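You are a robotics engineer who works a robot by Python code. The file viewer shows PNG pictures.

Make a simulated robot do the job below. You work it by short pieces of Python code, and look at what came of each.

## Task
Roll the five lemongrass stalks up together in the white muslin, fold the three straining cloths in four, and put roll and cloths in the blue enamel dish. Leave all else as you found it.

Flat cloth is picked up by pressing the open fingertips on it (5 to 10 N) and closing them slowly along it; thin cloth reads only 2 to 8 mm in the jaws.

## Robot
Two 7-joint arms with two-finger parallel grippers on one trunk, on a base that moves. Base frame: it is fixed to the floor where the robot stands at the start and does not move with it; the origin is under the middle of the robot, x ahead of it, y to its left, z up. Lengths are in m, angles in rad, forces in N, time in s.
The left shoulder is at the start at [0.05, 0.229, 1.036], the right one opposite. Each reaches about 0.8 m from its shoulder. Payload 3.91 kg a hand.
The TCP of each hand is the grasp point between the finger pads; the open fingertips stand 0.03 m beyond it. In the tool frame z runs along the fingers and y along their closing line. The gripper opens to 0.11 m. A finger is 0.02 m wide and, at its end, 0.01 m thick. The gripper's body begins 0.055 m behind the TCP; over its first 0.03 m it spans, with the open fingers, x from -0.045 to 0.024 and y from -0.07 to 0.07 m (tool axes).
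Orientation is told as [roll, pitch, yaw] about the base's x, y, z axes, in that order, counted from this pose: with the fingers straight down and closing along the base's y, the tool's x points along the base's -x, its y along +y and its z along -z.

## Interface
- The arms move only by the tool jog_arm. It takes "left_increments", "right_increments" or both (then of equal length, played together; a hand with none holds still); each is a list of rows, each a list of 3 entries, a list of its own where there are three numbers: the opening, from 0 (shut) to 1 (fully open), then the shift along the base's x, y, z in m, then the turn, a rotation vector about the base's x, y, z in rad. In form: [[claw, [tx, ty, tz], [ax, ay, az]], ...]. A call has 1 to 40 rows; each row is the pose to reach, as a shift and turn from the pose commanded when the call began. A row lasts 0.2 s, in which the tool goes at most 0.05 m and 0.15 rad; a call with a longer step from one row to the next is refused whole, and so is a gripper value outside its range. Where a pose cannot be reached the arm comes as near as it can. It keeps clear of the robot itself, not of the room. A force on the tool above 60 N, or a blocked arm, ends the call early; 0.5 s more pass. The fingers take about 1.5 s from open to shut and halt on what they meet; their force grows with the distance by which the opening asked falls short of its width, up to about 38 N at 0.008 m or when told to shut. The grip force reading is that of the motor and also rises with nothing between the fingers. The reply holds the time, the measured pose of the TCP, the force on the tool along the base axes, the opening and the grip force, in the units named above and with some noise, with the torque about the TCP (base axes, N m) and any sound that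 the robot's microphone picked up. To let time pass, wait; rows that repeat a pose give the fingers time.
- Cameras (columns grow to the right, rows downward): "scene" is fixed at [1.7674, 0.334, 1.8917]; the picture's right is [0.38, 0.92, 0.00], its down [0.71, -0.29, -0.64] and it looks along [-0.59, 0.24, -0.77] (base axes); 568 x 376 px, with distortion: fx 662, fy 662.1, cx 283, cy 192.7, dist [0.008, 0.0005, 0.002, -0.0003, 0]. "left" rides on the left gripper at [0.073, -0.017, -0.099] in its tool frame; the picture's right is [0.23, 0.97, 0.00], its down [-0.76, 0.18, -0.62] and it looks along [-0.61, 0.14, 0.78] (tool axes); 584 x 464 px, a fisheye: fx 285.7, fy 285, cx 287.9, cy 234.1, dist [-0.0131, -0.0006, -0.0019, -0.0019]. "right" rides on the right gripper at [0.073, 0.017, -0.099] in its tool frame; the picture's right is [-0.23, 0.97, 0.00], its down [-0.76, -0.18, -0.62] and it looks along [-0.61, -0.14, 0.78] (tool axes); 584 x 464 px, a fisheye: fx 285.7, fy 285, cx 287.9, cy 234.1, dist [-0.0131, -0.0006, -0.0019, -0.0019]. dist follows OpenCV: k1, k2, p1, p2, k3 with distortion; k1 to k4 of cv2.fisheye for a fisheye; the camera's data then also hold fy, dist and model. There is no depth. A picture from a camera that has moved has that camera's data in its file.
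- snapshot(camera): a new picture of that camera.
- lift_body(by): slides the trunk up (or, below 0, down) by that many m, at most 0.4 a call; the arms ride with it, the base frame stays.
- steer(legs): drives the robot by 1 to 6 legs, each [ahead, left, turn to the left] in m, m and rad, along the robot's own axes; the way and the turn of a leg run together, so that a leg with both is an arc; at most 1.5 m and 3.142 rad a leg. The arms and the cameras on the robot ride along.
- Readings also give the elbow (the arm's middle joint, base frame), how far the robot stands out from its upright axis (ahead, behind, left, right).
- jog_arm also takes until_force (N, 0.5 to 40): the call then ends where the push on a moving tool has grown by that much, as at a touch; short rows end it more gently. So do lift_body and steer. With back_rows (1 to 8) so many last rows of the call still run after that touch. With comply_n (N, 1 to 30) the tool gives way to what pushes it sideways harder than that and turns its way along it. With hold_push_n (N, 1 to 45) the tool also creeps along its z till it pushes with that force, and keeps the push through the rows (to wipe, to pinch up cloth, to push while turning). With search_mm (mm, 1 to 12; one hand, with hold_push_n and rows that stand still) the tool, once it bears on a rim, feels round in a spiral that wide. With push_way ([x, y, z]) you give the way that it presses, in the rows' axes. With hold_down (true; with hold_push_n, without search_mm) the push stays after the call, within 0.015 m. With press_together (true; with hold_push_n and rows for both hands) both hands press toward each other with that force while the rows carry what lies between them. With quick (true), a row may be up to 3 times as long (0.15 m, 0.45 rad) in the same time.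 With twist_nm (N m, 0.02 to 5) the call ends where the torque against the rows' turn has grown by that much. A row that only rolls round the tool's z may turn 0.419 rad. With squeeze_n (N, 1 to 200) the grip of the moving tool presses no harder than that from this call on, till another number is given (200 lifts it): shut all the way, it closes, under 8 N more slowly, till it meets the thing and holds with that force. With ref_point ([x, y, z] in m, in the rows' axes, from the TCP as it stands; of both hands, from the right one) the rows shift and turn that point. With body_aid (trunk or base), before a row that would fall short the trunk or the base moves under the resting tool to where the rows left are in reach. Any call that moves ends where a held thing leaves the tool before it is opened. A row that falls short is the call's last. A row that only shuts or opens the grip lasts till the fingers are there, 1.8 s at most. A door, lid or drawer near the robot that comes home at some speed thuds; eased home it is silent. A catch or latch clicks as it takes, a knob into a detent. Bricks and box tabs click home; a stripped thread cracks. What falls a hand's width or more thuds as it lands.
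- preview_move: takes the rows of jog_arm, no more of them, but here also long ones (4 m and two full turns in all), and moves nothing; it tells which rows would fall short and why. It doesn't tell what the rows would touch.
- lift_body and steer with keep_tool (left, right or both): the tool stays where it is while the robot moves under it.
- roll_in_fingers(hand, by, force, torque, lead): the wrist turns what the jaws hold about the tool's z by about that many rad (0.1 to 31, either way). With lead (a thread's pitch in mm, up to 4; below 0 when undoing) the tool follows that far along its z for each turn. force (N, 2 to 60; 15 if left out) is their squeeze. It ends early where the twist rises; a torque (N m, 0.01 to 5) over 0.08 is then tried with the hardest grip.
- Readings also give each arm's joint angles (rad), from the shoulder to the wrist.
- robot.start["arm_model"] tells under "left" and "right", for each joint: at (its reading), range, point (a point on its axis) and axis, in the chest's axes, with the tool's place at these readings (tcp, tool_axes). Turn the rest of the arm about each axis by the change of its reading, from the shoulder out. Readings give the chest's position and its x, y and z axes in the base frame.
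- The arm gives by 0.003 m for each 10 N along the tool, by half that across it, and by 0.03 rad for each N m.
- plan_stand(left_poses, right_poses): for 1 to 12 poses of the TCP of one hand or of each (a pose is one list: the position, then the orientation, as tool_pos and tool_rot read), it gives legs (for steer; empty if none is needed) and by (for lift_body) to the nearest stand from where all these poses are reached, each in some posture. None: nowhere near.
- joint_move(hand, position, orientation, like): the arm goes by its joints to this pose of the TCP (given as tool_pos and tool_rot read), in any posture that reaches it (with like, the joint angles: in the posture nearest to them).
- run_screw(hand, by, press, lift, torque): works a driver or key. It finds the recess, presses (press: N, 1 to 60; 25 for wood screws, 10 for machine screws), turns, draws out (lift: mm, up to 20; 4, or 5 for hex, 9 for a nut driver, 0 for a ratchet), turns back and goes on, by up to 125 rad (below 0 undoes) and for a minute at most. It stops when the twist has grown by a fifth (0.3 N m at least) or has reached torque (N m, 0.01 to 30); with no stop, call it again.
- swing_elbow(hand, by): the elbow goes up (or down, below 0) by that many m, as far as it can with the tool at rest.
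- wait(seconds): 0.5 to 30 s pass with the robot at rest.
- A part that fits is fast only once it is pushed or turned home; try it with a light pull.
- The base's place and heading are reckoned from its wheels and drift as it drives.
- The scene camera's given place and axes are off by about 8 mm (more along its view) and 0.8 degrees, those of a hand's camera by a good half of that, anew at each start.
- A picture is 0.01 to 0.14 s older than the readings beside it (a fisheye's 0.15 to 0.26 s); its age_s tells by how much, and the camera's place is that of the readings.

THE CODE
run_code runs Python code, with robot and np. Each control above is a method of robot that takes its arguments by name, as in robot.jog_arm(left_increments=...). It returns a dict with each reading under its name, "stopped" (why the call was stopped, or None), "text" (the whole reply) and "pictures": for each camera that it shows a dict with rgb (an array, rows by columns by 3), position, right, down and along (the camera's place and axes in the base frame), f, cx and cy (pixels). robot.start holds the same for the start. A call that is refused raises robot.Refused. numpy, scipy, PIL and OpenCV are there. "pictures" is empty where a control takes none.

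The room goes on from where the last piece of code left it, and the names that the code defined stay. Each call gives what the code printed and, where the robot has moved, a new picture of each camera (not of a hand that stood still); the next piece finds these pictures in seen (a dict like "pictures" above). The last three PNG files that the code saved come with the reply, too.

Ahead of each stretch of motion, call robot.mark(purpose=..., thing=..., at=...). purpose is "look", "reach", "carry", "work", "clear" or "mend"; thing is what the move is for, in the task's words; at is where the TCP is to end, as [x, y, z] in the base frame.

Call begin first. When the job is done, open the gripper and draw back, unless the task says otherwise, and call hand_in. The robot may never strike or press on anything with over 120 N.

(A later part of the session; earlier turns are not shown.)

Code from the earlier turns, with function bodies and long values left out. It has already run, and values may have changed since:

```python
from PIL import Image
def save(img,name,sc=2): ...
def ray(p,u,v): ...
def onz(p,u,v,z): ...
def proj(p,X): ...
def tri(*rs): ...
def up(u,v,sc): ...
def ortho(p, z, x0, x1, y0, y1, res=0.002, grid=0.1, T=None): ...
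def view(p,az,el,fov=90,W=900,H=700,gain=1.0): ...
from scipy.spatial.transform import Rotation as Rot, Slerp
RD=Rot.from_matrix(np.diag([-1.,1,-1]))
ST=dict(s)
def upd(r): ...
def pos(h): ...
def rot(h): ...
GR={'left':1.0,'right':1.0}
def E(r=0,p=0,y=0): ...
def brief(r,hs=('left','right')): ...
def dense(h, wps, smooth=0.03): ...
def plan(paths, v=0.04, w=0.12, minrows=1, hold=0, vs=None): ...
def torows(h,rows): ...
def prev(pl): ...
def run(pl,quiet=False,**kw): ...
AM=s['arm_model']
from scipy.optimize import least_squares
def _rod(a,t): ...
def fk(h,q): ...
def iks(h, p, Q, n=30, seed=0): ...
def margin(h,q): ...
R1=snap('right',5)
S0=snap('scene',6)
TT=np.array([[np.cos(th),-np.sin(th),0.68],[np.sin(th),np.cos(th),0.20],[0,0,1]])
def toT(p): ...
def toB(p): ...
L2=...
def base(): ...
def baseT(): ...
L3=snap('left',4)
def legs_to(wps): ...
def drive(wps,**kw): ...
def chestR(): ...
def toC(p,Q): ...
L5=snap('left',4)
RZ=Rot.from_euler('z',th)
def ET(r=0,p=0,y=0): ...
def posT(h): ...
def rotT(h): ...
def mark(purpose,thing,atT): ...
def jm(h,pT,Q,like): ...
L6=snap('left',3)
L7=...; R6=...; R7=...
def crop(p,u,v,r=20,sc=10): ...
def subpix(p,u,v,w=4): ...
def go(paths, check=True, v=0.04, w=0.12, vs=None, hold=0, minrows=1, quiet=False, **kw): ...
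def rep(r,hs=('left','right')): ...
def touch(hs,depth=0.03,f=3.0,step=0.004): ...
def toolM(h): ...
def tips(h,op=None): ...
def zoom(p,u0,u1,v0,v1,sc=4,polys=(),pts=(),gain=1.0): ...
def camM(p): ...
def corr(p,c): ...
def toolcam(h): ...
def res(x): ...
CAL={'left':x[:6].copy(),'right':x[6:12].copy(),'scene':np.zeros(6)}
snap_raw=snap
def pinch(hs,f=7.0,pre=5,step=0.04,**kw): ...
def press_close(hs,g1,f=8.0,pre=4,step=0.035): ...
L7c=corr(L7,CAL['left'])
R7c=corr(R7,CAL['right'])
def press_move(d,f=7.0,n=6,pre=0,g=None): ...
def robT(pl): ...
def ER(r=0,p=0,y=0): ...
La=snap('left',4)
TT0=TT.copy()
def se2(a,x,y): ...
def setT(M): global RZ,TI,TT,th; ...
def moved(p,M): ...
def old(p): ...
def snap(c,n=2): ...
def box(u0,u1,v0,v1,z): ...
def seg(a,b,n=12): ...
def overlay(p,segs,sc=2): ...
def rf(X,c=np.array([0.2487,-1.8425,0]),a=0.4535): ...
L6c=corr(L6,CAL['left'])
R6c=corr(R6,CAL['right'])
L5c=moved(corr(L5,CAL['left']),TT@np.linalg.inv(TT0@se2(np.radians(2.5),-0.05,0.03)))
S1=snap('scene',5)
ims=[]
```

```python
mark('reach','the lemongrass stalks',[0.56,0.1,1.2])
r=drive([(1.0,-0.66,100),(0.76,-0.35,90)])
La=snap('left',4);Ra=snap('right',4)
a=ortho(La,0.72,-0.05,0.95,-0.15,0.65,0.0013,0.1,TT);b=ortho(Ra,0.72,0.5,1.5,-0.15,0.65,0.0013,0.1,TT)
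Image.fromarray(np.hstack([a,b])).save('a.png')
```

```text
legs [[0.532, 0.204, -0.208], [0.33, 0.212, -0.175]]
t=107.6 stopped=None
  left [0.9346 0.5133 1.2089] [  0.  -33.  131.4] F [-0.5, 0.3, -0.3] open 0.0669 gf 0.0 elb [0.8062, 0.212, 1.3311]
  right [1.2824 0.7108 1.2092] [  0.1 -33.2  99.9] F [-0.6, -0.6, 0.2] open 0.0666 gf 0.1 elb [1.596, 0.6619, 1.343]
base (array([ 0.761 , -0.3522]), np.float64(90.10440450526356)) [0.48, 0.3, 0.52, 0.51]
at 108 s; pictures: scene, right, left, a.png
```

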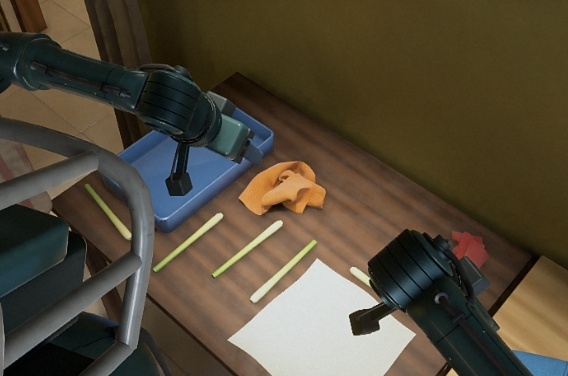

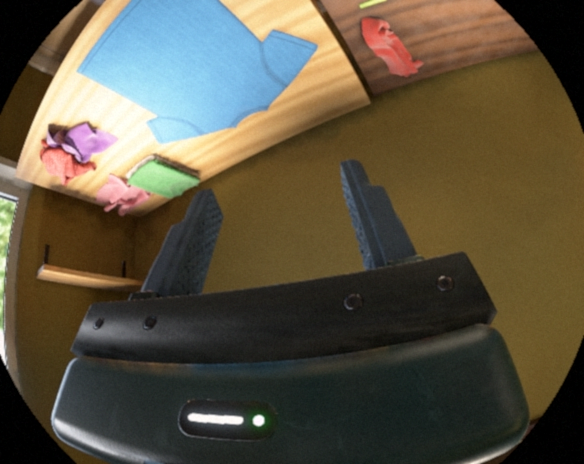

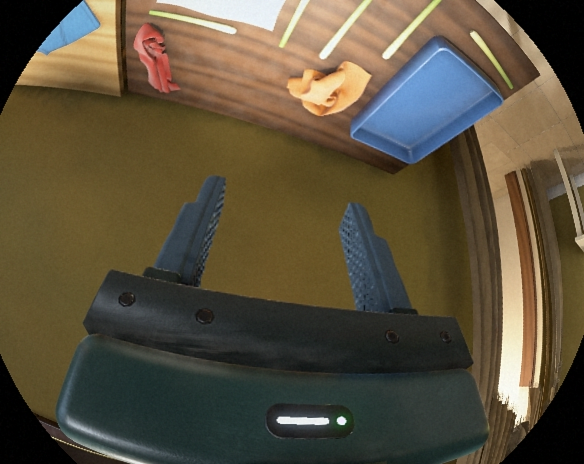

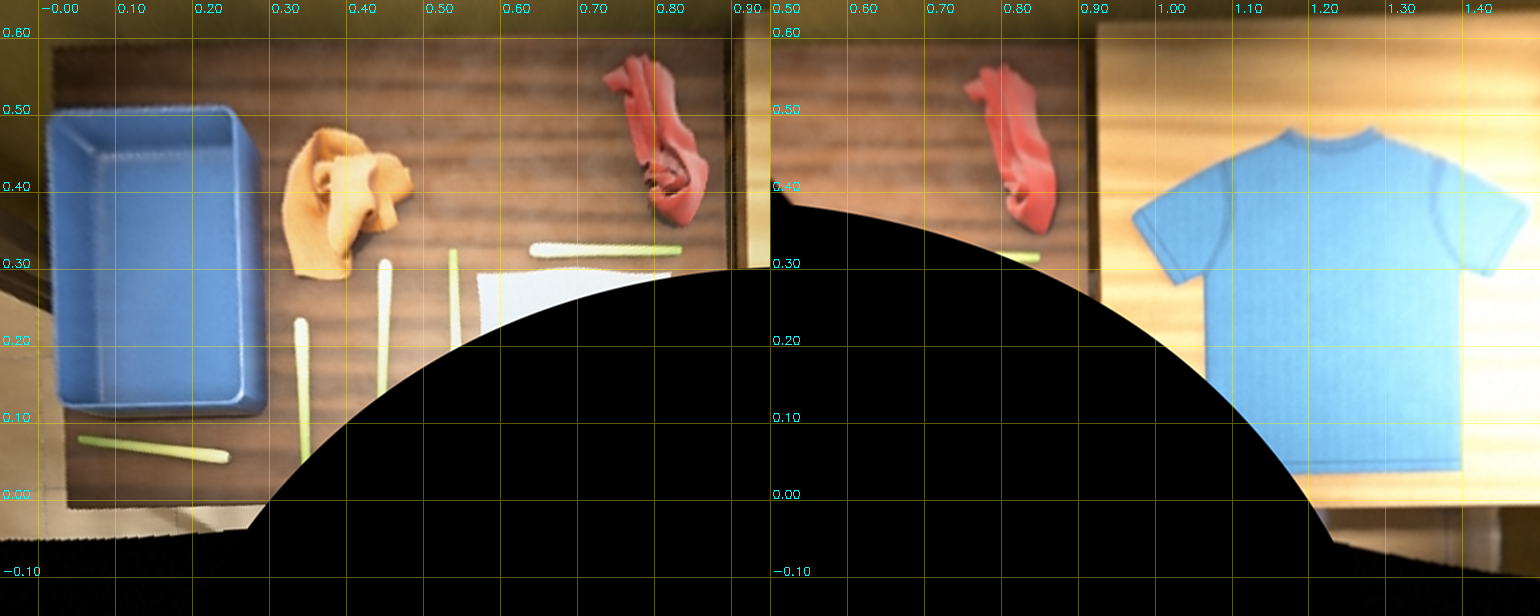

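```python
mark('reach','the lemongrass stalks',[0.53,0.2,0.95])
t0=ST['clock'];r=drive([(0.745,-0.31,90)]);print(r['clock']-t0)
r=go({'left':[([0.53,0.16,1.13],ET(y=90),0.4)],'right':[([0.82,0.20,1.13],ET(y=180),0.4)]},w=0.14)
print(toT(ST['left_elbow']),toT(ST['right_elbow']))
Lb=snap('left',3);Rb=snap('right',3)
```

```text
legs [[0.042, 0.016, -0.002]]
t=109.0 stopped=None
  left [0.9011 0.5432 1.2094] [  0.  -33.1 131.3] F [-0.4, 0.3, -0.3] open 0.0669 gf 0.1 elb [0.772, 0.2419, 1.3309]
  right [1.2495 0.7401 1.2096] [  0.1 -33.2  99.8] F [-0.4, -0.5, 0.5] open 0.0666 gf 0.0 elb [1.5619, 0.691, 1.343]
base (array([ 0.7397, -0.3135]), np.float64(89.9325171667243)) [0.48, 0.3, 0.52, 0.51]
1.4000000000000057
t=112.9 stopped=None
  left [0.5293 0.1609 1.1301] [ 0.   0.  90.1] F [-0.1, -0.1, 0.0] open 0.0428 gf 0.1
  right [0.8195 0.2009 1.1302] [   0.    -0.2 -180. ] F [0.1, -0.4, 0.5] open 0.0448 gf 0.1
[ 0.3033 -0.0362  1.2948] [1.067  0.0291 1.3099]
at 113 s; pictures: scene, right, left
```

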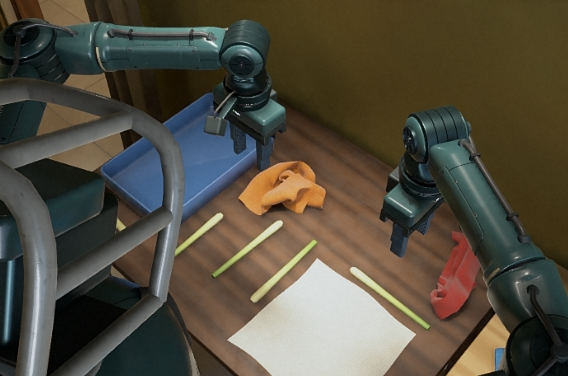

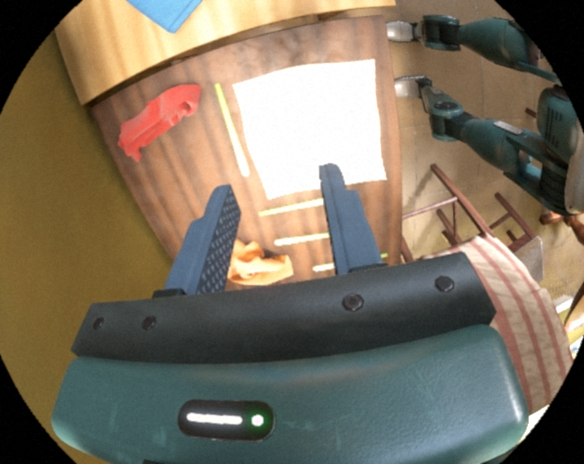

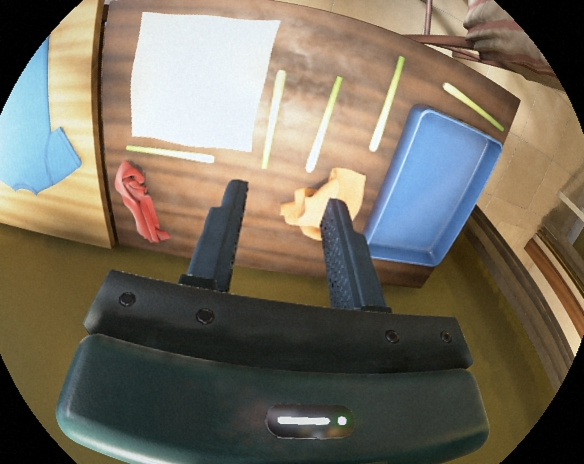

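```python
Sb=snap('scene',3)
t0=ST['clock'];r=drive([(0.74,-0.262,90)]);print(r['clock']-t0)
Lc=snap('left',2);Rc=snap('right',2)
r=upd(robot.lift_body(by=-0.17));rep(r);print(toT(ST['left_elbow']),toT(ST['right_elbow']),ST['chest position'])
Ld=snap('left',3);Rd=snap('right',3);Sd=snap('scene',4)
Image.fromarray(np.hstack([ortho(p,0.72,0.25,0.95,-0.05,0.6,0.0013,0.05,TT) for p in(Ld,Rd,Sd)])).save('a.png')
```

```text
legs [[0.051, -0.0, 0.001]]
t=114.1 stopped=None
  left [0.8495 0.6023 1.1297] [  0.    0.  119.5] F [-0.3, 0.1, -0.1] open 0.0428 gf 0.1 elb [0.7502, 0.32, 1.295]
  right [1.0825 0.7793 1.1295] [   0.    -0.2 -150.6] F [0.3, -0.3, 0.4] open 0.0448 gf 0.1 elb [1.383, 0.7519, 1.31]
base (array([ 0.7421, -0.2637]), np.float64(90.33358762331588)) [0.57, 0.3, 0.5, 0.39]
1.1999999999999886
t=116.7 stopped=None
  left [0.5284 0.2113 0.9614] [ 0.   0.  90.2] F [-0.2, -0.1, -0.3] open 0.0428 gf 0.0
  right [0.8186 0.2521 0.9609] [  -0.1   -0.2 -180. ] F [0.3, -0.1, -0.3] open 0.0448 gf 0.1
[0.3028 0.0133 1.126 ] [1.0665 0.0813 1.1411] [1.2684, 0.2943, 1.0944]
at 117 s; pictures: scene, right, left, a.png
```

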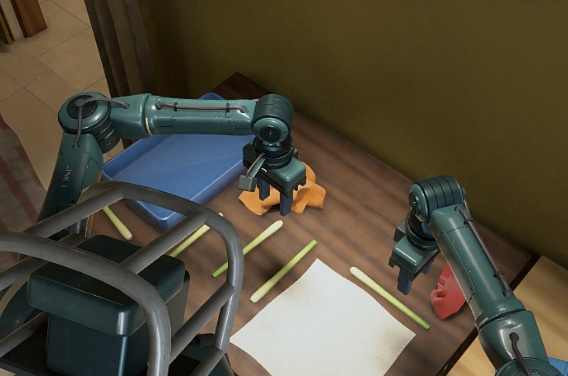

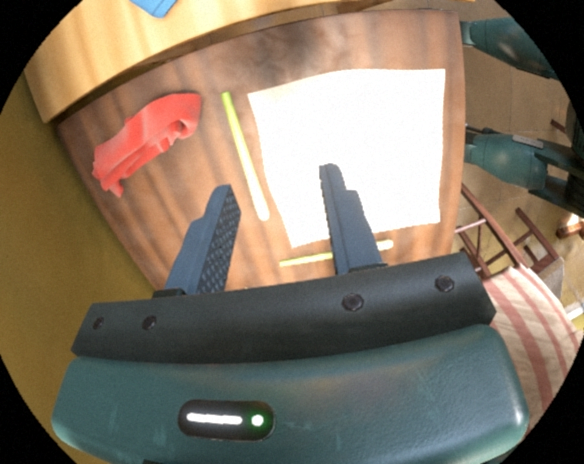

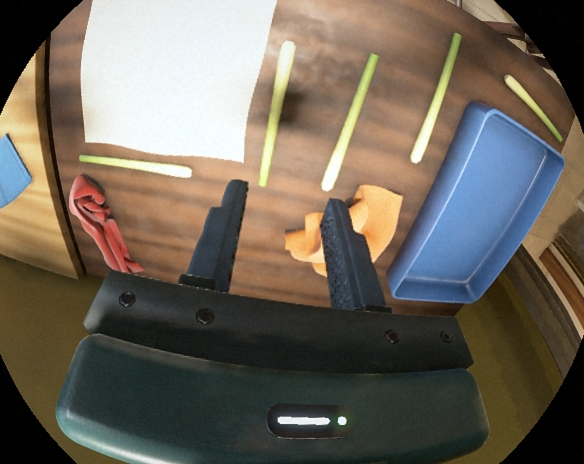

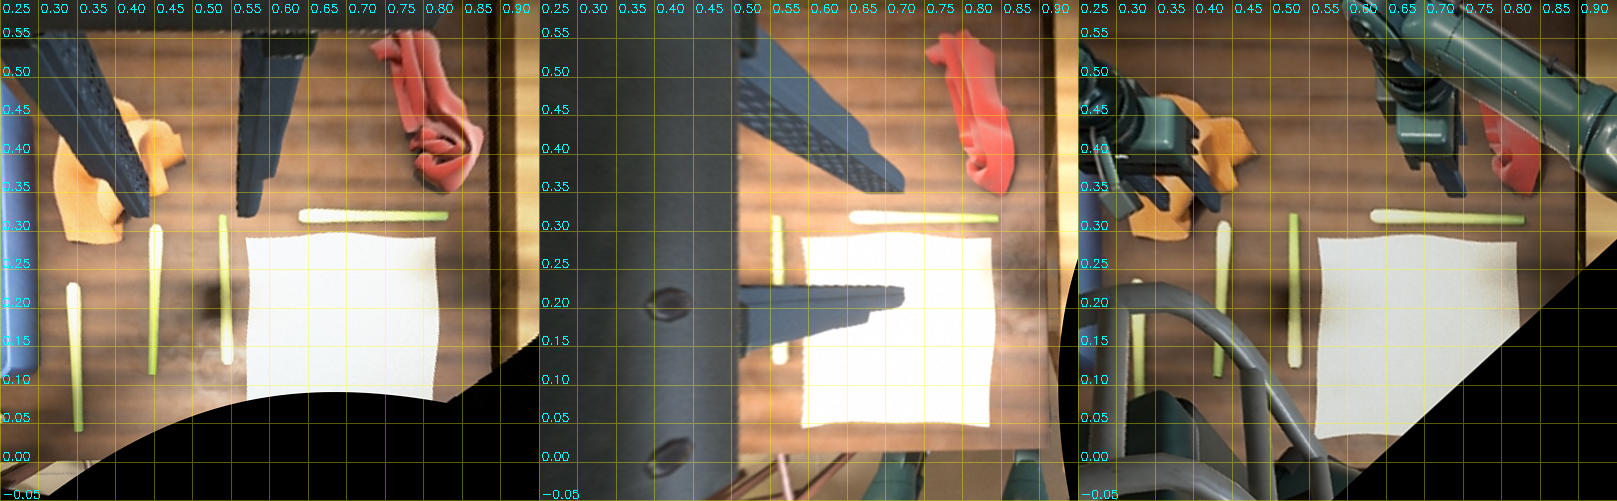

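```python
G0={'nl':(0.565,0.035),'nr':(0.83,0.04),'fl':(0.568,0.295),'fr':(0.83,0.29)}
OB=[]
ims=[]
views=[('left',Lb),('left',Lc),('left',Ld),('right',Rb),('right',Rc),('right',Rd),('scene',Sd),('scene',S1)]
def refine(p,uv,w=5):
    a=subpix(p,*uv,w+3); return subpix(p,*a,w-1)
for h,p in views:
    row=[]
    for k,g in G0.items():
        uv=proj(p,toB([*g,0.703 if h!='scene' else 0.715]))
        if 6<uv[0]<p['rgb'].shape[1]-6 and 8<uv[1]<p['rgb'].shape[0]-6:
            q=refine(p,uv); OB.append((h,p,k,q)); row.append(crop(p,*q,r=12,sc=5))
        else: row.append(np.zeros((125,125,3),np.uint8))
    ims.append(np.vstack(row))
Image.fromarray(np.hstack(ims)).save('a.png')
Image.fromarray(zoom(Sd,150,500,120,330,4,tips('left')+tips('right'),gain=1.6)).save('b.png')
```

```text
at 117 s; pictures: a.png, b.png
```

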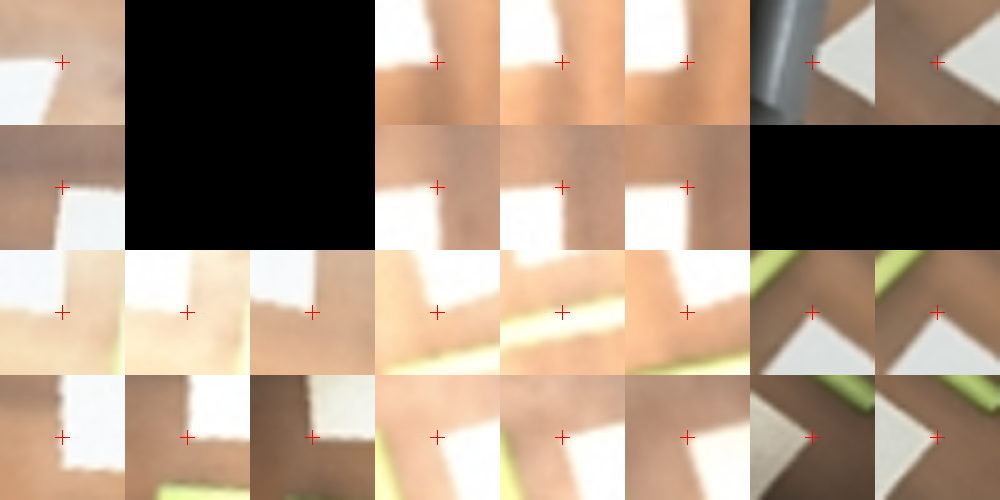

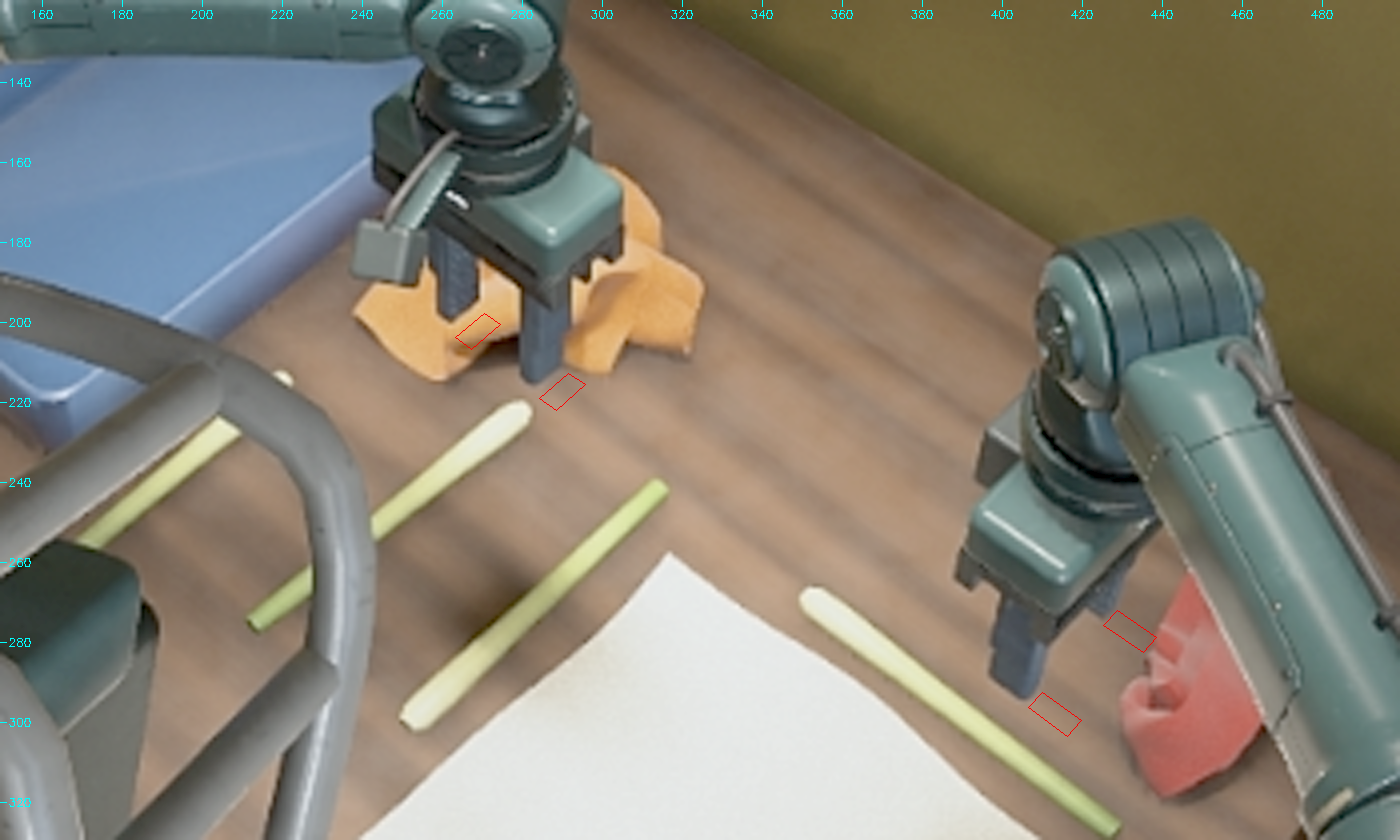

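```python
OB=[o for o in OB if not((o[1] is Lb and o[2]=='fr') or (o[1] is Rc and o[2]=='fl'))]
ends={'1t':((562,140),(259,555)),'1b':((505,76),(391,714)),'2t':((457.5,34),(463,810)),'2b':((415,162.5),(666,644)),'3t':((375,55),(641,828)),'3b':((326.5,190),(844,666)),'4t':((263,185),(947,725)),'4b':((290,41.5),(755,903)),'5b':((191.5,173),(1052,807)),'5t':((80,158),(1288,984))}
OB2=list(OB)
for k,(a,b) in ends.items(): OB2+=[('left',Ld,k,np.array(a,float)),('scene',S1,k,np.array(up(*b,3)))]
OB2+=[('right',Rd,'5t',np.array([226,93.])),('right',Rd,'5b',np.array([265,220.]))]
keys=list(G0)+list(ends)
Xi=[toB([*G0[k],0.703]) for k in G0]+[onz(Ld,*ends[k][0],0.71) for k in ends]
TP=[('left',t.mean(0),proj(Sd,t.mean(0))+d) for t,d in zip(tips('left'),[(-5,-7),(-5,-7)])]+[('right',t.mean(0),proj(Sd,t.mean(0))+d) for t,d in zip(tips('right'),[(-10.5,-9.5),(-10.5,-9.5)])]
def res(x):
    c={'scene':x[:6],'left':x[6:12],'right':x[12:18]};off={'left':np.zeros(3),'scene':np.zeros(3),'right':x[18:21]};z0=x[21];X=x[22:].reshape(-1,3)
    out=list(x[:3]/0.03)+list(x[3:6]/0.03)
    for h in('left','right'): out+=list(c[h][:3]/0.001)+list(c[h][3:]/0.005)
    out+=list(x[18:21]/0.005)
    for h,p,k,q in OB2:
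        w=1.0 if k in G0 else 1.5
        if p is Lb or p is Rb: w=1.6
        out+=list((proj(corr(p,c[h]),X[keys.index(k)]+off[h])-q)/w)
    for h,P,q in TP: out+=list((proj(corr(Sd,c['scene']),P-off[h])-q)/1.2)
    for i,k in enumerate(keys): out.append((X[i,2]-z0-(0.001 if k in G0 else 0.006 if k[1]=='t' else 0.009))/0.001)
    return np.array(out)
sol=least_squares(res,np.r_[np.zeros(21),0.70,np.ravel(Xi)],x_scale=0.001,loss='soft_l1');x=sol.x
print(x[:6],x[6:12],x[12:18],'offR',RZ.inv().apply(x[18:21]),'z',x[21],np.sqrt(np.mean(sol.fun**2)))
PT=dict(zip(keys,toT(x[22:].reshape(-1,3))))
for k in keys: print(k,PT[k])
```

```text
[ 0.0311  0.0182 -0.0067  0.0048 -0.0173 -0.0135] [ 0.0002 -0.0002 -0.0001  0.0081 -0.0009  0.0038] [-0.0002 -0.0002 -0.0002  0.004   0.0017  0.0002] offR [ 0.0048 -0.002  -0.0018] z 0.6990334196589261 0.39092752539477565
nl [0.5694 0.033  0.6997]
nr [0.8282 0.035  0.7001]
fl [0.5691 0.2968 0.7004]
fr [0.8309 0.2972 0.6999]
1t [0.0382 0.0758 0.7051]
1b [0.2421 0.05   0.708 ]
2t [0.3422 0.0341 0.7051]
2b [0.3362 0.2337 0.708 ]
3t [0.4421 0.1112 0.705 ]
3b [0.4483 0.3104 0.708 ]
4t [0.5378 0.3242 0.705 ]
4b [0.5444 0.1238 0.708 ]
5b [0.6409 0.3224 0.708 ]
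5t [0.8403 0.3219 0.7051]
at 117 s; pictures: none, as the robot has not moved
```

```python
CAL2={'scene':x[:6].copy(),'left':x[6:12].copy(),'right':x[12:18].copy()}
OFF={'left':np.zeros(3),'right':RZ.inv().apply(x[18:21]),'scene':np.zeros(3)}
def fixcam(c,p):
    q=corr(p,CAL[c])
    if c=='scene': q=old(q)
    q=corr(q,CAL2[c]); q['position']=q['position']-RZ.apply(OFF[c]); q['name']=c; return q
def snap(c,n=2):
    p=snap_raw(c,n); q=fixcam(c,p); q['raw']=p; return q
def posT(h): return toT(pos(h))-OFF[h]
_go=go
def go(paths,**kw):
    r=_go({h:[((None if w[0] is None else np.array(w[0],float)+OFF[h]),)+tuple(w[1:]) for w in wp] for h,wp in paths.items()},**kw)
    if not kw.get('quiet'): print('  elbows',toT(ST['left_elbow']),toT(ST['right_elbow']))
    return r
_tips=tips
def tips(h,op=None): return [t-RZ.apply(OFF[h]) for t in _tips(h,op)]
ZT=0.699
def stool_clear(p):
    a=np.array([0.16,-0.06]);b=np.array([0.26,-0.42]);t=np.clip((p[:2]-a)@(b-a)/((b-a)@(b-a)),0,1)
    return np.linalg.norm(p[:2]-a-t*(b-a))*np.sign(p[0]-(a+t*(b-a))[0]+(1 if p[1]>0 else 0))
def swivels(h,pT,Q,zc=None,q0=None,cT=None):
    C=chestR();c=np.array(ST['chest position'],float)
    if zc: c[2]=zc
    if cT is not None: c[:2]=toB(np.array(cT))
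    p=C.inv().apply(toB(np.array(pT)+OFF[h])-c);Rg=(C.inv()*Q*RD).as_matrix();m=AM[h]
    q=np.array(ST[h+'_joint angles']) if q0 is None else q0
    for j3 in(-2.3,-2.0,-1.6,-1.2,-0.8,-0.4,0,0.4):
        def res(q):
            a,R,_=fk(h,q); return np.r_[(a-p)*100,Rot.from_matrix(R@Rg.T).as_rotvec()*30,(q[2]-j3)*3]
        r=least_squares(res,np.clip(q,m['rg'][:,0]+1e-3,m['rg'][:,1]-1e-3),bounds=(m['rg'][:,0],m['rg'][:,1]),max_nfev=80);q=r.x
        el=toT(C.apply(fk(h,q)[2][3])+c)
        print('   ',q.round(2),'err %.1f'%np.linalg.norm(r.fun[:6]),'m %.2f'%margin(h,q),'elbow',el.round(2),'stool %.2f'%stool_clear(el))
for zc in(1.094,1.21):
    for nm,p,Q in[('s1',[0.16,0.06,0.732],ET(y=0)),('s2',[0.339,0.15,0.732],ET(y=90)),('pile',[0.715,0.14,0.75],ET(y=0))]:
        print(zc,nm);swivels('left',p,Q,zc)
print(ST['left_joint angles'])
```

```text
1.094 s1
    [ 1.72  1.55 -2.3   1.48  1.64 -1.   -1.67] err 0.0 m 0.27 elbow [ 0.2  -0.19  1.08] stool 0.01
    [ 1.43  1.55 -2.    1.48  1.63 -1.   -1.67] err 0.0 m 0.57 elbow [ 0.2  -0.19  1.08] stool 0.01
    [ 1.04  1.55 -1.6   1.48  1.62 -1.01 -1.67] err 0.0 m 0.97 elbow [ 0.2  -0.19  1.08] stool 0.01
    [ 0.65  1.55 -1.2   1.48  1.61 -1.02 -1.66] err 0.0 m 0.99 elbow [ 0.2  -0.19  1.08] stool 0.01
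    [ 0.26  1.55 -0.8   1.48  1.6  -1.03 -1.66] err 0.0 m 0.98 elbow [ 0.2  -0.19  1.08] stool 0.01
    [-0.12  1.53 -0.4   1.48  1.57 -1.05 -1.66] err 0.0 m 0.95 elbow [ 0.2  -0.2   1.07] stool 0.01
    [-0.36  1.39 -0.    1.48  1.43 -1.19 -1.67] err 0.0 m 0.79 elbow [ 0.21 -0.21  1.04] stool 0.01
    [-0.12  0.86  0.4   1.48  0.84 -1.7  -1.91] err 0.0 m 0.31 elbow [ 0.27 -0.22  0.9 ] stool 0.07
1.094 s2
    [ 1.69  1.15 -2.3   1.68  1.55 -0.95  0.52] err 0.0 m 0.27 elbow [ 0.24 -0.07  1.1 ] stool 0.07
    [ 1.47  1.2  -2.    1.68  1.47 -1.05  0.51] err 0.0 m 0.57 elbow [ 0.23 -0.09  1.07] stool 0.06
    [ 1.15  1.23 -1.6   1.68  1.37 -1.17  0.49] err 0.0 m 0.84 elbow [ 0.23 -0.1   1.04] stool 0.05
    [ 0.84  1.21 -1.2   1.68  1.29 -1.28  0.46] err 0.0 m 0.73 elbow [ 0.23 -0.11  1.01] stool 0.05
    [ 0.54  1.14 -0.8   1.68  1.17 -1.41  0.41] err 0.0 m 0.60 elbow [ 0.24 -0.13  0.98] stool 0.06
    [ 0.3   0.96 -0.4   1.68  0.99 -1.6   0.31] err 0.0 m 0.41 elbow [ 0.26 -0.14  0.92] stool 0.08
    [ 0.2   0.62 -0.    1.68  0.64 -1.86  0.06] err 0.0 m 0.14 elbow [ 0.33 -0.14  0.85] stool 0.14
    [ 0.27  0.25  0.32  1.68  0.16 -2.01 -0.32] err 0.1 m 0.00 elbow [ 0.43 -0.12  0.81] stool 0.24
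1.094 pile
    [ 1.75  0.12 -2.3   1.69  1.7  -0.85 -0.11] err 0.0 m 0.27 elbow [0.49 0.09 1.14] stool 0.37
    [ 1.51  0.27 -2.    1.69  1.45 -1.14 -0.11] err 0.0 m 0.57 elbow [0.45 0.09 1.07] stool 0.32
    [ 1.18  0.34 -1.6   1.69  1.19 -1.46 -0.2 ] err 0.0 m 0.55 elbow [0.43 0.06 0.98] stool 0.29
    [ 0.85  0.29 -1.2   1.69  0.9  -1.75 -0.36] err 0.0 m 0.26 elbow [0.44 0.02 0.9 ] stool 0.29
    [ 0.54  0.09 -0.8   1.69  0.48 -1.99 -0.67] err 0.0 m 0.02 elbow [ 0.5  -0.04  0.83] stool 0.33
    [ 0.48  0.04 -0.73  1.69  0.38 -2.01 -0.75] err 0.3 m 0.00 elbow [ 0.51 -0.05  0.83] stool 0.34
    [ 0.45  0.   -0.68  1.69  0.31 -2.01 -0.81] err 0.7 m 0.00 elbow [ 0.52 -0.06  0.82] stool 0.35
    [ 0.23 -0.4  -0.29  1.69 -0.33 -2.01 -1.33] err 0.6 m 0.00 elbow [ 0.64 -0.13  0.82] stool 0.44
1.21 s1
    [ 1.26  1.24 -2.3   1.17  2.01 -0.61 -1.84] err 0.0 m 0.27 elbow [ 0.22 -0.11  1.16] stool 0.05
    [ 1.07  1.28 -2.    1.17  1.86 -0.68 -1.79] err 0.0 m 0.57 elbow [ 0.22 -0.12  1.15] stool 0.04
    [ 0.78  1.3  -1.6   1.17  1.72 -0.76 -1.77] err 0.0 m 0.97 elbow [ 0.22 -0.14  1.14] stool 0.04
    [ 0.49  1.29 -1.2   1.17  1.59 -0.85 -1.76] err 0.0 m 1.13 elbow [ 0.22 -0.16  1.12] stool 0.03
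    [ 0.23  1.23 -0.8   1.17  1.45 -0.94 -1.76] err 0.0 m 1.06 elbow [ 0.23 -0.17  1.1 ] stool 0.03
    [ 0.03  1.12 -0.4   1.17  1.26 -1.08 -1.8 ] err 0.0 m 0.92 elbow [ 0.24 -0.19  1.07] stool 0.04
    [-0.05  0.91 -0.    1.17  0.97 -1.28 -1.9 ] err 0.0 m 0.73 elbow [ 0.27 -0.2   1.02] stool 0.07
    [ 0.03  0.63  0.4   1.17  0.56 -1.49 -2.12] err 0.0 m 0.52 elbow [ 0.33 -0.19  0.96] stool 0.12
1.21 s2
    [ 1.36  0.94 -2.3   1.39  1.61 -0.67  0.48] err 0.0 m 0.27 elbow [ 0.27 -0.03  1.16] stool 0.12
    [ 1.18  1.01 -2.    1.39  1.47 -0.79  0.47] err 0.0 m 0.57 elbow [ 0.26 -0.05  1.13] stool 0.10
    [ 0.92  1.04 -1.6   1.39  1.32 -0.94  0.43] err 0.0 m 0.97 elbow [ 0.26 -0.07  1.1 ] stool 0.09
    [ 0.65  1.01 -1.2   1.39  1.18 -1.07  0.38] err 0.0 m 0.93 elbow [ 0.26 -0.1   1.07] stool 0.09
    [ 0.41  0.93 -0.8   1.39  1.01 -1.22  0.3 ] err 0.0 m 0.79 elbow [ 0.27 -0.12  1.03] stool 0.09
    [ 0.23  0.75 -0.4   1.39  0.79 -1.39  0.16] err 0.0 m 0.61 elbow [ 0.31 -0.14  0.99] stool 0.12
    [ 0.16  0.47 -0.    1.39  0.46 -1.57 -0.09] err 0.0 m 0.44 elbow [ 0.37 -0.15  0.94] stool 0.18
    [ 0.23  0.14  0.4   1.39  0.03 -1.66 -0.42] err 0.0 m 0.35 elbow [ 0.46 -0.12  0.92] stool 0.27
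1.21 pile
    [ 1.41  0.08 -2.3   1.43  1.48 -0.82 -0.13] err 0.0 m 0.27 elbow [0.5  0.09 1.15] stool 0.37
    [ 1.22  0.21 -2.    1.43  1.25 -1.05 -0.19] err 0.0 m 0.57 elbow [0.47 0.07 1.1 ] stool 0.33
    [ 0.94  0.27 -1.6   1.43  0.98 -1.31 -0.33] err 0.0 m 0.67 elbow [0.45 0.03 1.03] stool 0.30
    [ 0.66  0.22 -1.2   1.43  0.69 -1.52 -0.52] err 0.0 m 0.49 elbow [ 0.46 -0.02  0.97] stool 0.30
    [ 0.4   0.06 -0.8   1.43  0.33 -1.67 -0.79] err 0.0 m 0.34 elbow [ 0.51 -0.08  0.93] stool 0.33
    [ 0.21 -0.23 -0.4   1.43 -0.12 -1.7  -1.15] err 0.0 m 0.18 elbow [ 0.59 -0.13  0.92] stool 0.39
    [ 0.15 -0.4  -0.2   1.43 -0.36 -1.66 -1.34] err 0.1 m 0.00 elbow [ 0.64 -0.15  0.93] stool 0.44
    [ 0.15 -0.4  -0.19  1.43 -0.36 -1.66 -1.34] err 0.2 m 0.00 elbow [ 0.64 -0.15  0.93] stool 0.44
[1.709, 0.806, -1.576, 1.723, 1.679, -1.648, 0.922]
at 117 s; pictures: none, as the robot has not moved
```

```python
def stalk(i,f=0.45):
    b=PT['%db'%i];t=PT['%dt'%i]; d=(t-b)[:2]; return b[:2]+d*f,np.degrees(np.arctan2(d[1],d[0]))
for i in range(1,6): print(i,stalk(i))
p4,a4=stalk(4);p5,a5=stalk(5)
Q5=ET(y=a5)*E(0,14,0)*E(y=180)
tip5=np.array([*p5,ZT+0.004])-RZ.inv().apply((Q5*RD).as_matrix()[:,2])*0.03
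print(tip5)
mark('reach','the lemongrass stalks',[*p4,0.732])
r=go({'left':[([*p4,0.80],ET(y=a4),0.3),([*p4,0.75],None,0.3)],'right':[(tip5+[0.015,-0.01,0.07],Q5,0.3),(tip5+[0.004,0,0.02],None,0.3)]},vs=[0.04,0.025])
Le=snap('left');Re=snap('right')
def stalkline(i): return toB(np.linspace(PT['%db'%i],PT['%dt'%i],8))
Image.fromarray(np.hstack([zoom(Le,170,410,0,300,3,tips('left')+[stalkline(4)]),zoom(Re,170,410,0,300,3,tips('right')+[stalkline(5)])])).save('a.png')
```

```text
1 (array([0.1503, 0.0616]), np.float64(172.76719292357973))
2 (array([0.3389, 0.1439]), np.float64(-88.29503621558989))
3 (array([0.4455, 0.2208]), np.float64(-91.79927435630334))
4 (array([0.5414, 0.214 ]), np.float64(91.87459708750488))
5 (array([0.7306, 0.3222]), np.float64(-0.15431593331611584))
[0.7379 0.3222 0.7321]
t=118.6 stopped=None
  left [0.5415 0.2138 0.7481] [ 0.1  0.  91.9] F [-0.1, -0.1, 0.0] open 0.0333 gf 0.1
  right [0.7415 0.3219 0.751 ] [  -0.1  -13.9 -179.9] F [0.0, -0.2, 0.3] open 0.0328 gf 0.0
  elbows [0.3252 0.0274 1.032 ] [0.9683 0.0882 1.009 ]
at 119 s; pictures: scene, right, left, a.png
```

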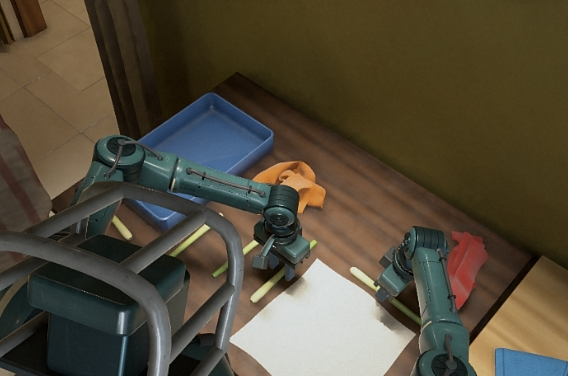

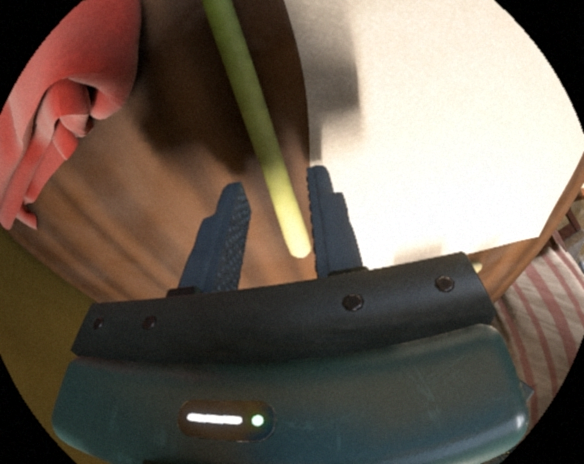

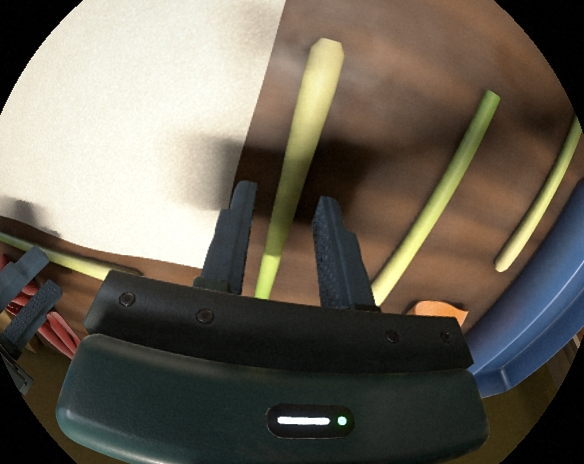

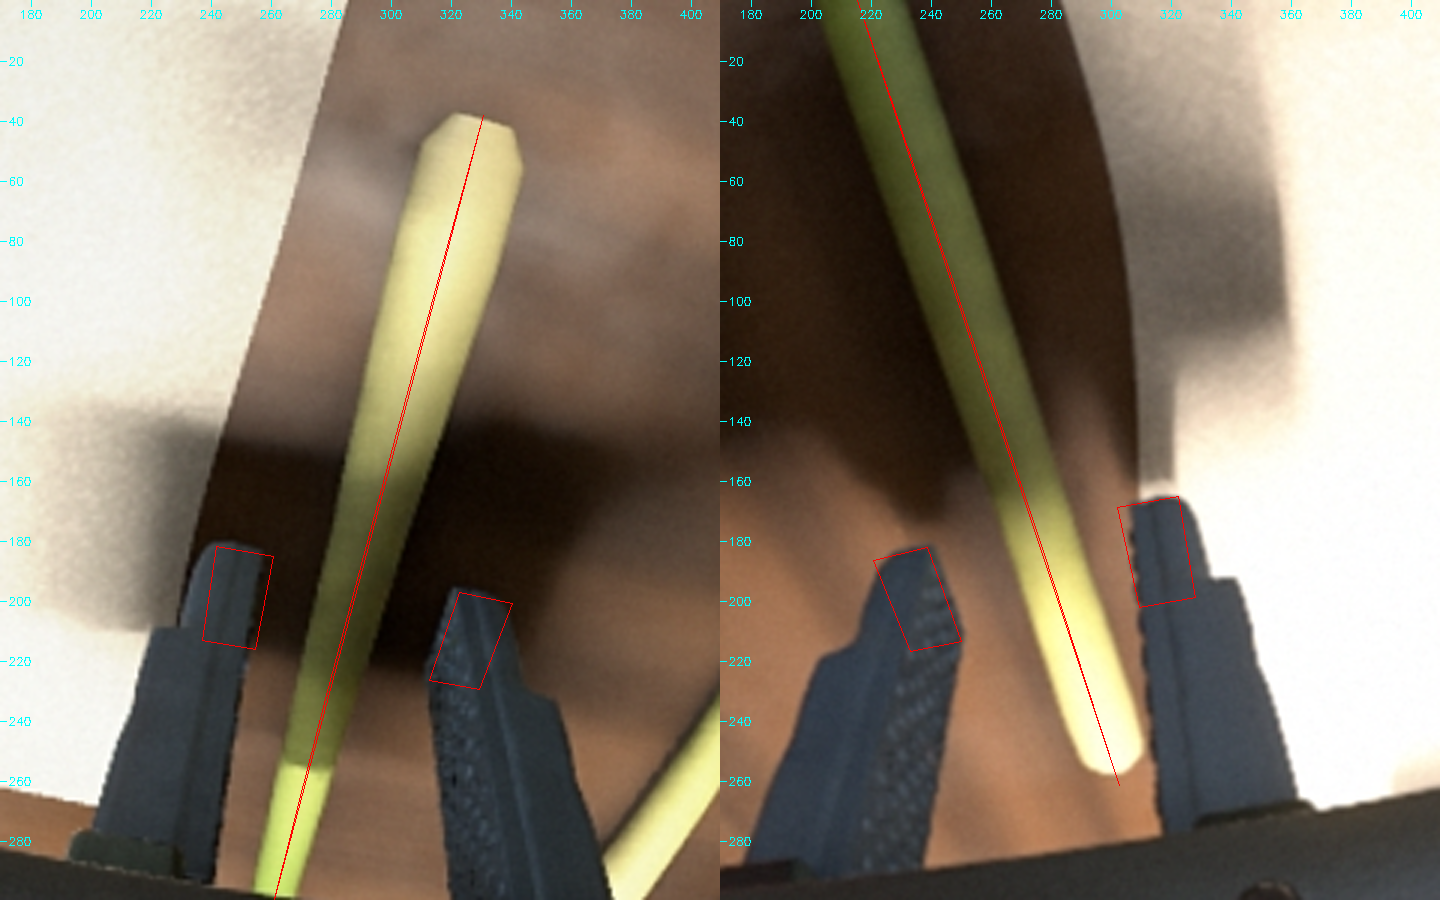

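```python
def touch1(h,depth=0.03,f=2.0,step=0.004,back=0.002,dxy=(0,0)):
    n=int(np.ceil(depth/step)); d=RZ.apply([dxy[0],dxy[1],-depth])
    rows=[[GR[h],[float(z) for z in d*(i+1)/n],[0,0,0]] for i in range(n)]
    kw={}
    if back: rows.append([GR[h],[float(d[0]),float(d[1]),-depth+back],[0,0,0]]);kw['back_rows']=1
    r=upd(robot.jog_arm(**{h+'_increments':rows},until_force=f,**kw)); rep(r,[h]); return r
def grip(gs,squeeze=None,rows=1):
    kw={} if squeeze is None else {'squeeze_n':squeeze}
    r=upd(robot.jog_arm(**{h+'_increments':[[GR[h]+(g-GR[h])*(i+1)/rows,[0,0,0],[0,0,0]] for i in range(rows)] for h,g in gs.items()},**kw))
    GR.update(gs); rep(r,list(gs)); return r
r=touch1('left',0.026,back=0.0015)
r=touch1('right',0.026,back=0.001,dxy=(-0.004,0))
r=grip({'left':0.0,'right':0.0},squeeze=8)
```

```text
t=121.0 stopped=None
  left [0.5411 0.2138 0.734 ] [ 0.1  0.  92. ] F [0.1, 0.3, -0.2] open 0.0333 gf 0.0
  # a touch in row 6; it went on from row 8
t=123.6 stopped=None
  right [0.7387 0.3225 0.7336] [  -0.1  -13.8 -179.9] F [-0.1, -0.2, 0.6] open 0.0328 gf 0.1
  # a touch in row 7; it went on from row 8
t=125.3 stopped=None
  left [0.5414 0.2137 0.7342] [ 0.1  0.  91.9] F [0.0, 0.0, 0.0] open 0.014 gf 5.8
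  right [0.7385 0.3222 0.7333] [  -0.1  -13.9 -179.9] F [0.1, -0.3, 0.3] open 0.0137 gf 7.3
at 125 s; pictures: scene, right, left
```

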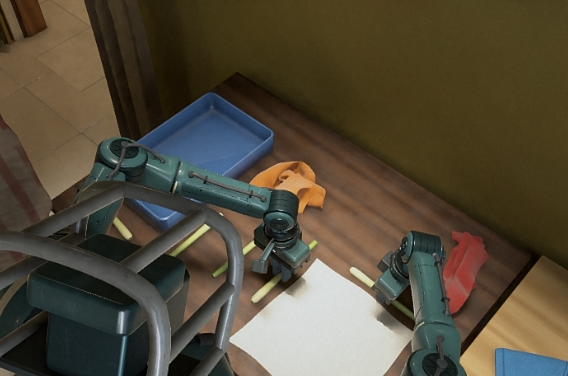

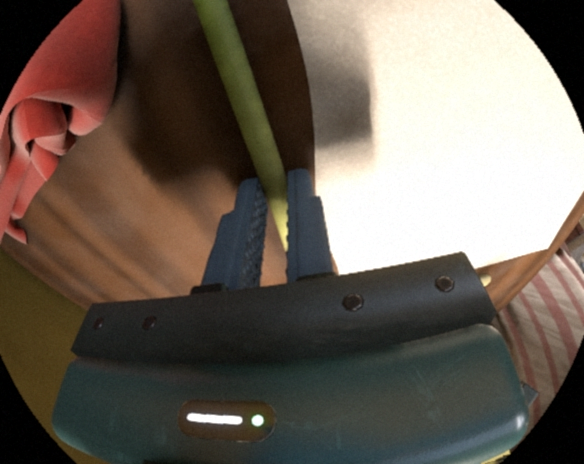

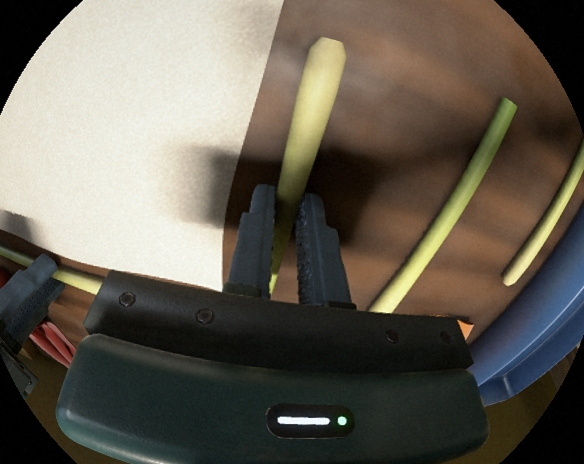

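```python
VP=0.140;UP=0.70
zL=posT('left')[2];pR0=posT('right')
mark('carry','lemongrass stalk',[UP-0.01,VP-0.016,zL+0.0025])
r=go({'left':[([0.548,0.208,0.775],None,None),([0.64,0.135,0.78],ET(y=10),None),([UP-0.01,VP-0.016,0.76],ET(y=0),None),([UP-0.01,VP-0.016,zL+0.0025],None,None)],
      'right':[(pR0+[0.005,-0.003,0.04],None,None),(pR0+[0.07,-0.02,0.06],None,None),(pR0+[0.08,-0.025,0.06],None,None),(None,None,None)]},vs=[0.03,0.04,0.03,0.012],w=0.14)
r=grip({'left':0.21})
```

```text
t=129.2 stopped=None
  left [0.6901 0.1235 0.7366] [ 0.2 -0.1  0.1] F [0.1, 0.1, -0.5] open 0.014 gf 6.1
  right [0.8187 0.2965 0.7929] [   0.  -14. -180.] F [0.4, -0.4, 0.2] open 0.0137 gf 7.5
  elbows [0.4097 0.0715 1.024 ] [1.07   0.0771 1.0309]
t=129.7 stopped=None
  left [0.6901 0.1235 0.7365] [ 0.2 -0.1  0.1] F [0.1, 0.0, -0.2] open 0.023 gf 0.0
at 130 s; pictures: scene, right, left
```

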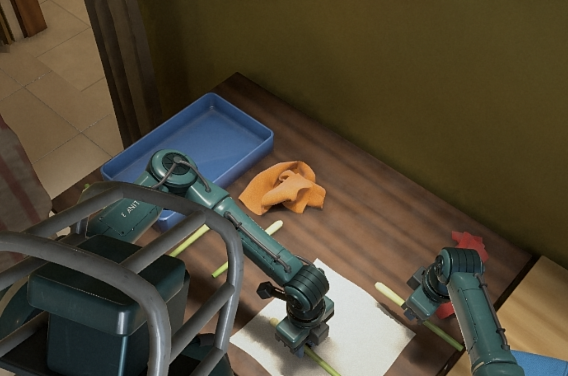

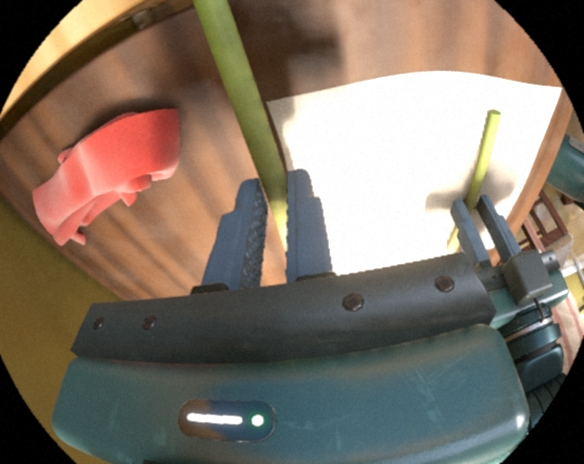

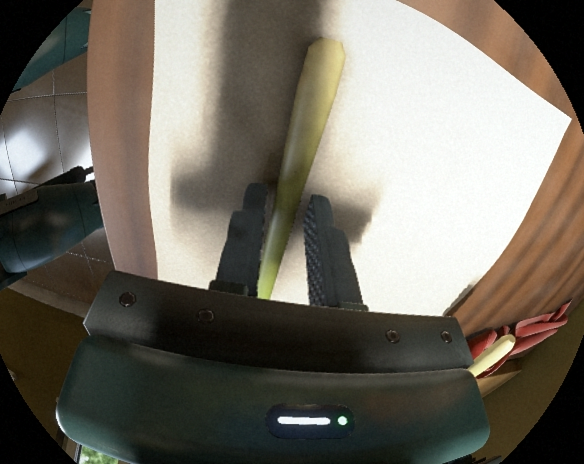

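```python
p3,a3=stalk(3)
mark('carry','lemongrass stalk',[UP-0.01+0.007,VP+0.016,0.736])
pr=np.array([UP-0.01+0.007,VP+0.0158,pR0[2]+0.0025])
r=go({'left':[([0.688,0.1235,0.775],None,0.21),([0.53,0.19,0.785],ET(y=60),0.3),([*p3,0.775],ET(y=a3+180),0.3),([*p3,0.733],None,0.3)],
      'right':[(None,None,None),([0.76,0.23,0.785],None,None),(pr+[0,0,0.028],None,None),(pr,None,None)]},vs=[0.025,0.04,0.035,0.015],w=0.14)
r=grip({'left':0.0,'right':0.2},squeeze=8)
```

```text
t=133.6 stopped=None
  left [0.4452 0.2206 0.7331] [ 0.  -0.1 88.3] F [0.4, -0.3, 0.3] open 0.0319 gf 0.1
  right [0.6973 0.1561 0.7364] [  -0.1  -14.1 -179.9] F [0.3, -0.2, 0.4] open 0.0137 gf 8.0
  elbows [ 0.2864 -0.0072  1.038 ] [1.0281 0.0798 1.001 ]
t=135.3 stopped=None
  left [0.4452 0.2207 0.7332] [-0.2  0.2 88.3] F [0.1, 0.3, -0.2] open 0.0137 gf 7.6
  right [0.6973 0.1561 0.7364] [  -0.1  -14.1 -179.9] F [0.2, -0.3, 0.7] open 0.0216 gf 0.1
at 135 s; pictures: scene, right, left
```

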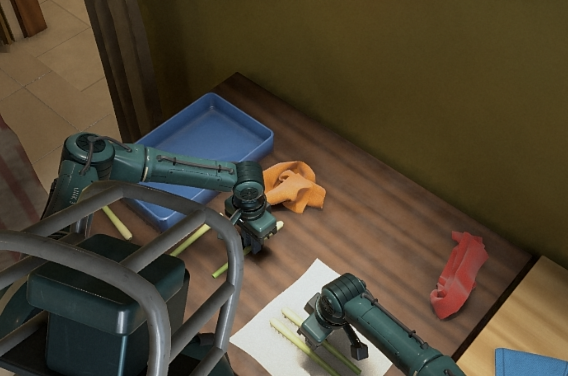

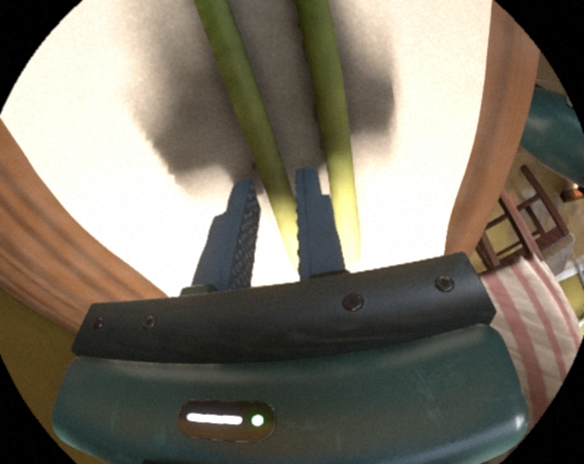

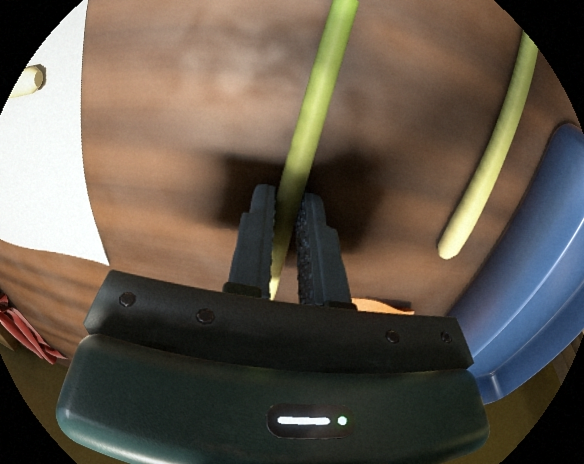

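```python
mark('carry','lemongrass stalk',[UP+0.01,VP,0.749])
r=go({'left':[([0.447,0.218,0.775],None,None),([0.56,0.16,0.79],ET(y=30),None),([0.68,VP,0.785],ET(y=0),None),([UP+0.01,VP,0.762],ET(y=0),None)],
      'right':[(pr+[0.008,0,0.035],None,None),([0.84,0.15,0.80],None,0.3),([0.90,0.14,0.80],None,0.3),(None,None,None)]},vs=[0.025,0.04,0.04,0.025],w=0.14)
Lf=snap('left');Rf=snap('right');Sf=snap('scene')
def om(ps,z,u0,u1,v0,v1,res,grid=0.02,name='a.png',vert=False):
    ims=[ortho(p,z,u0,u1,v0,v1,res,grid,TT) for p in ps]
    Image.fromarray(np.vstack(ims) if vert else np.hstack(ims)).save(name)
om([Lf,Rf,Sf],0.709,0.56,0.84,0.09,0.19,0.0003,vert=True)
```

```text
t=138.9 stopped=None
  left [0.7108 0.1399 0.7614] [-0.1  0.  -0.2] F [0.0, -0.2, -0.4] open 0.0137 gf 7.8
  right [0.8996 0.1399 0.7996] [  0.1 -13.9 179.9] F [0.0, -0.1, 0.1] open 0.0333 gf 0.0
  elbows [0.428  0.0794 1.033 ] [ 1.2034 -0.0081  1.0519]
at 139 s; pictures: scene, right, left, a.png
```

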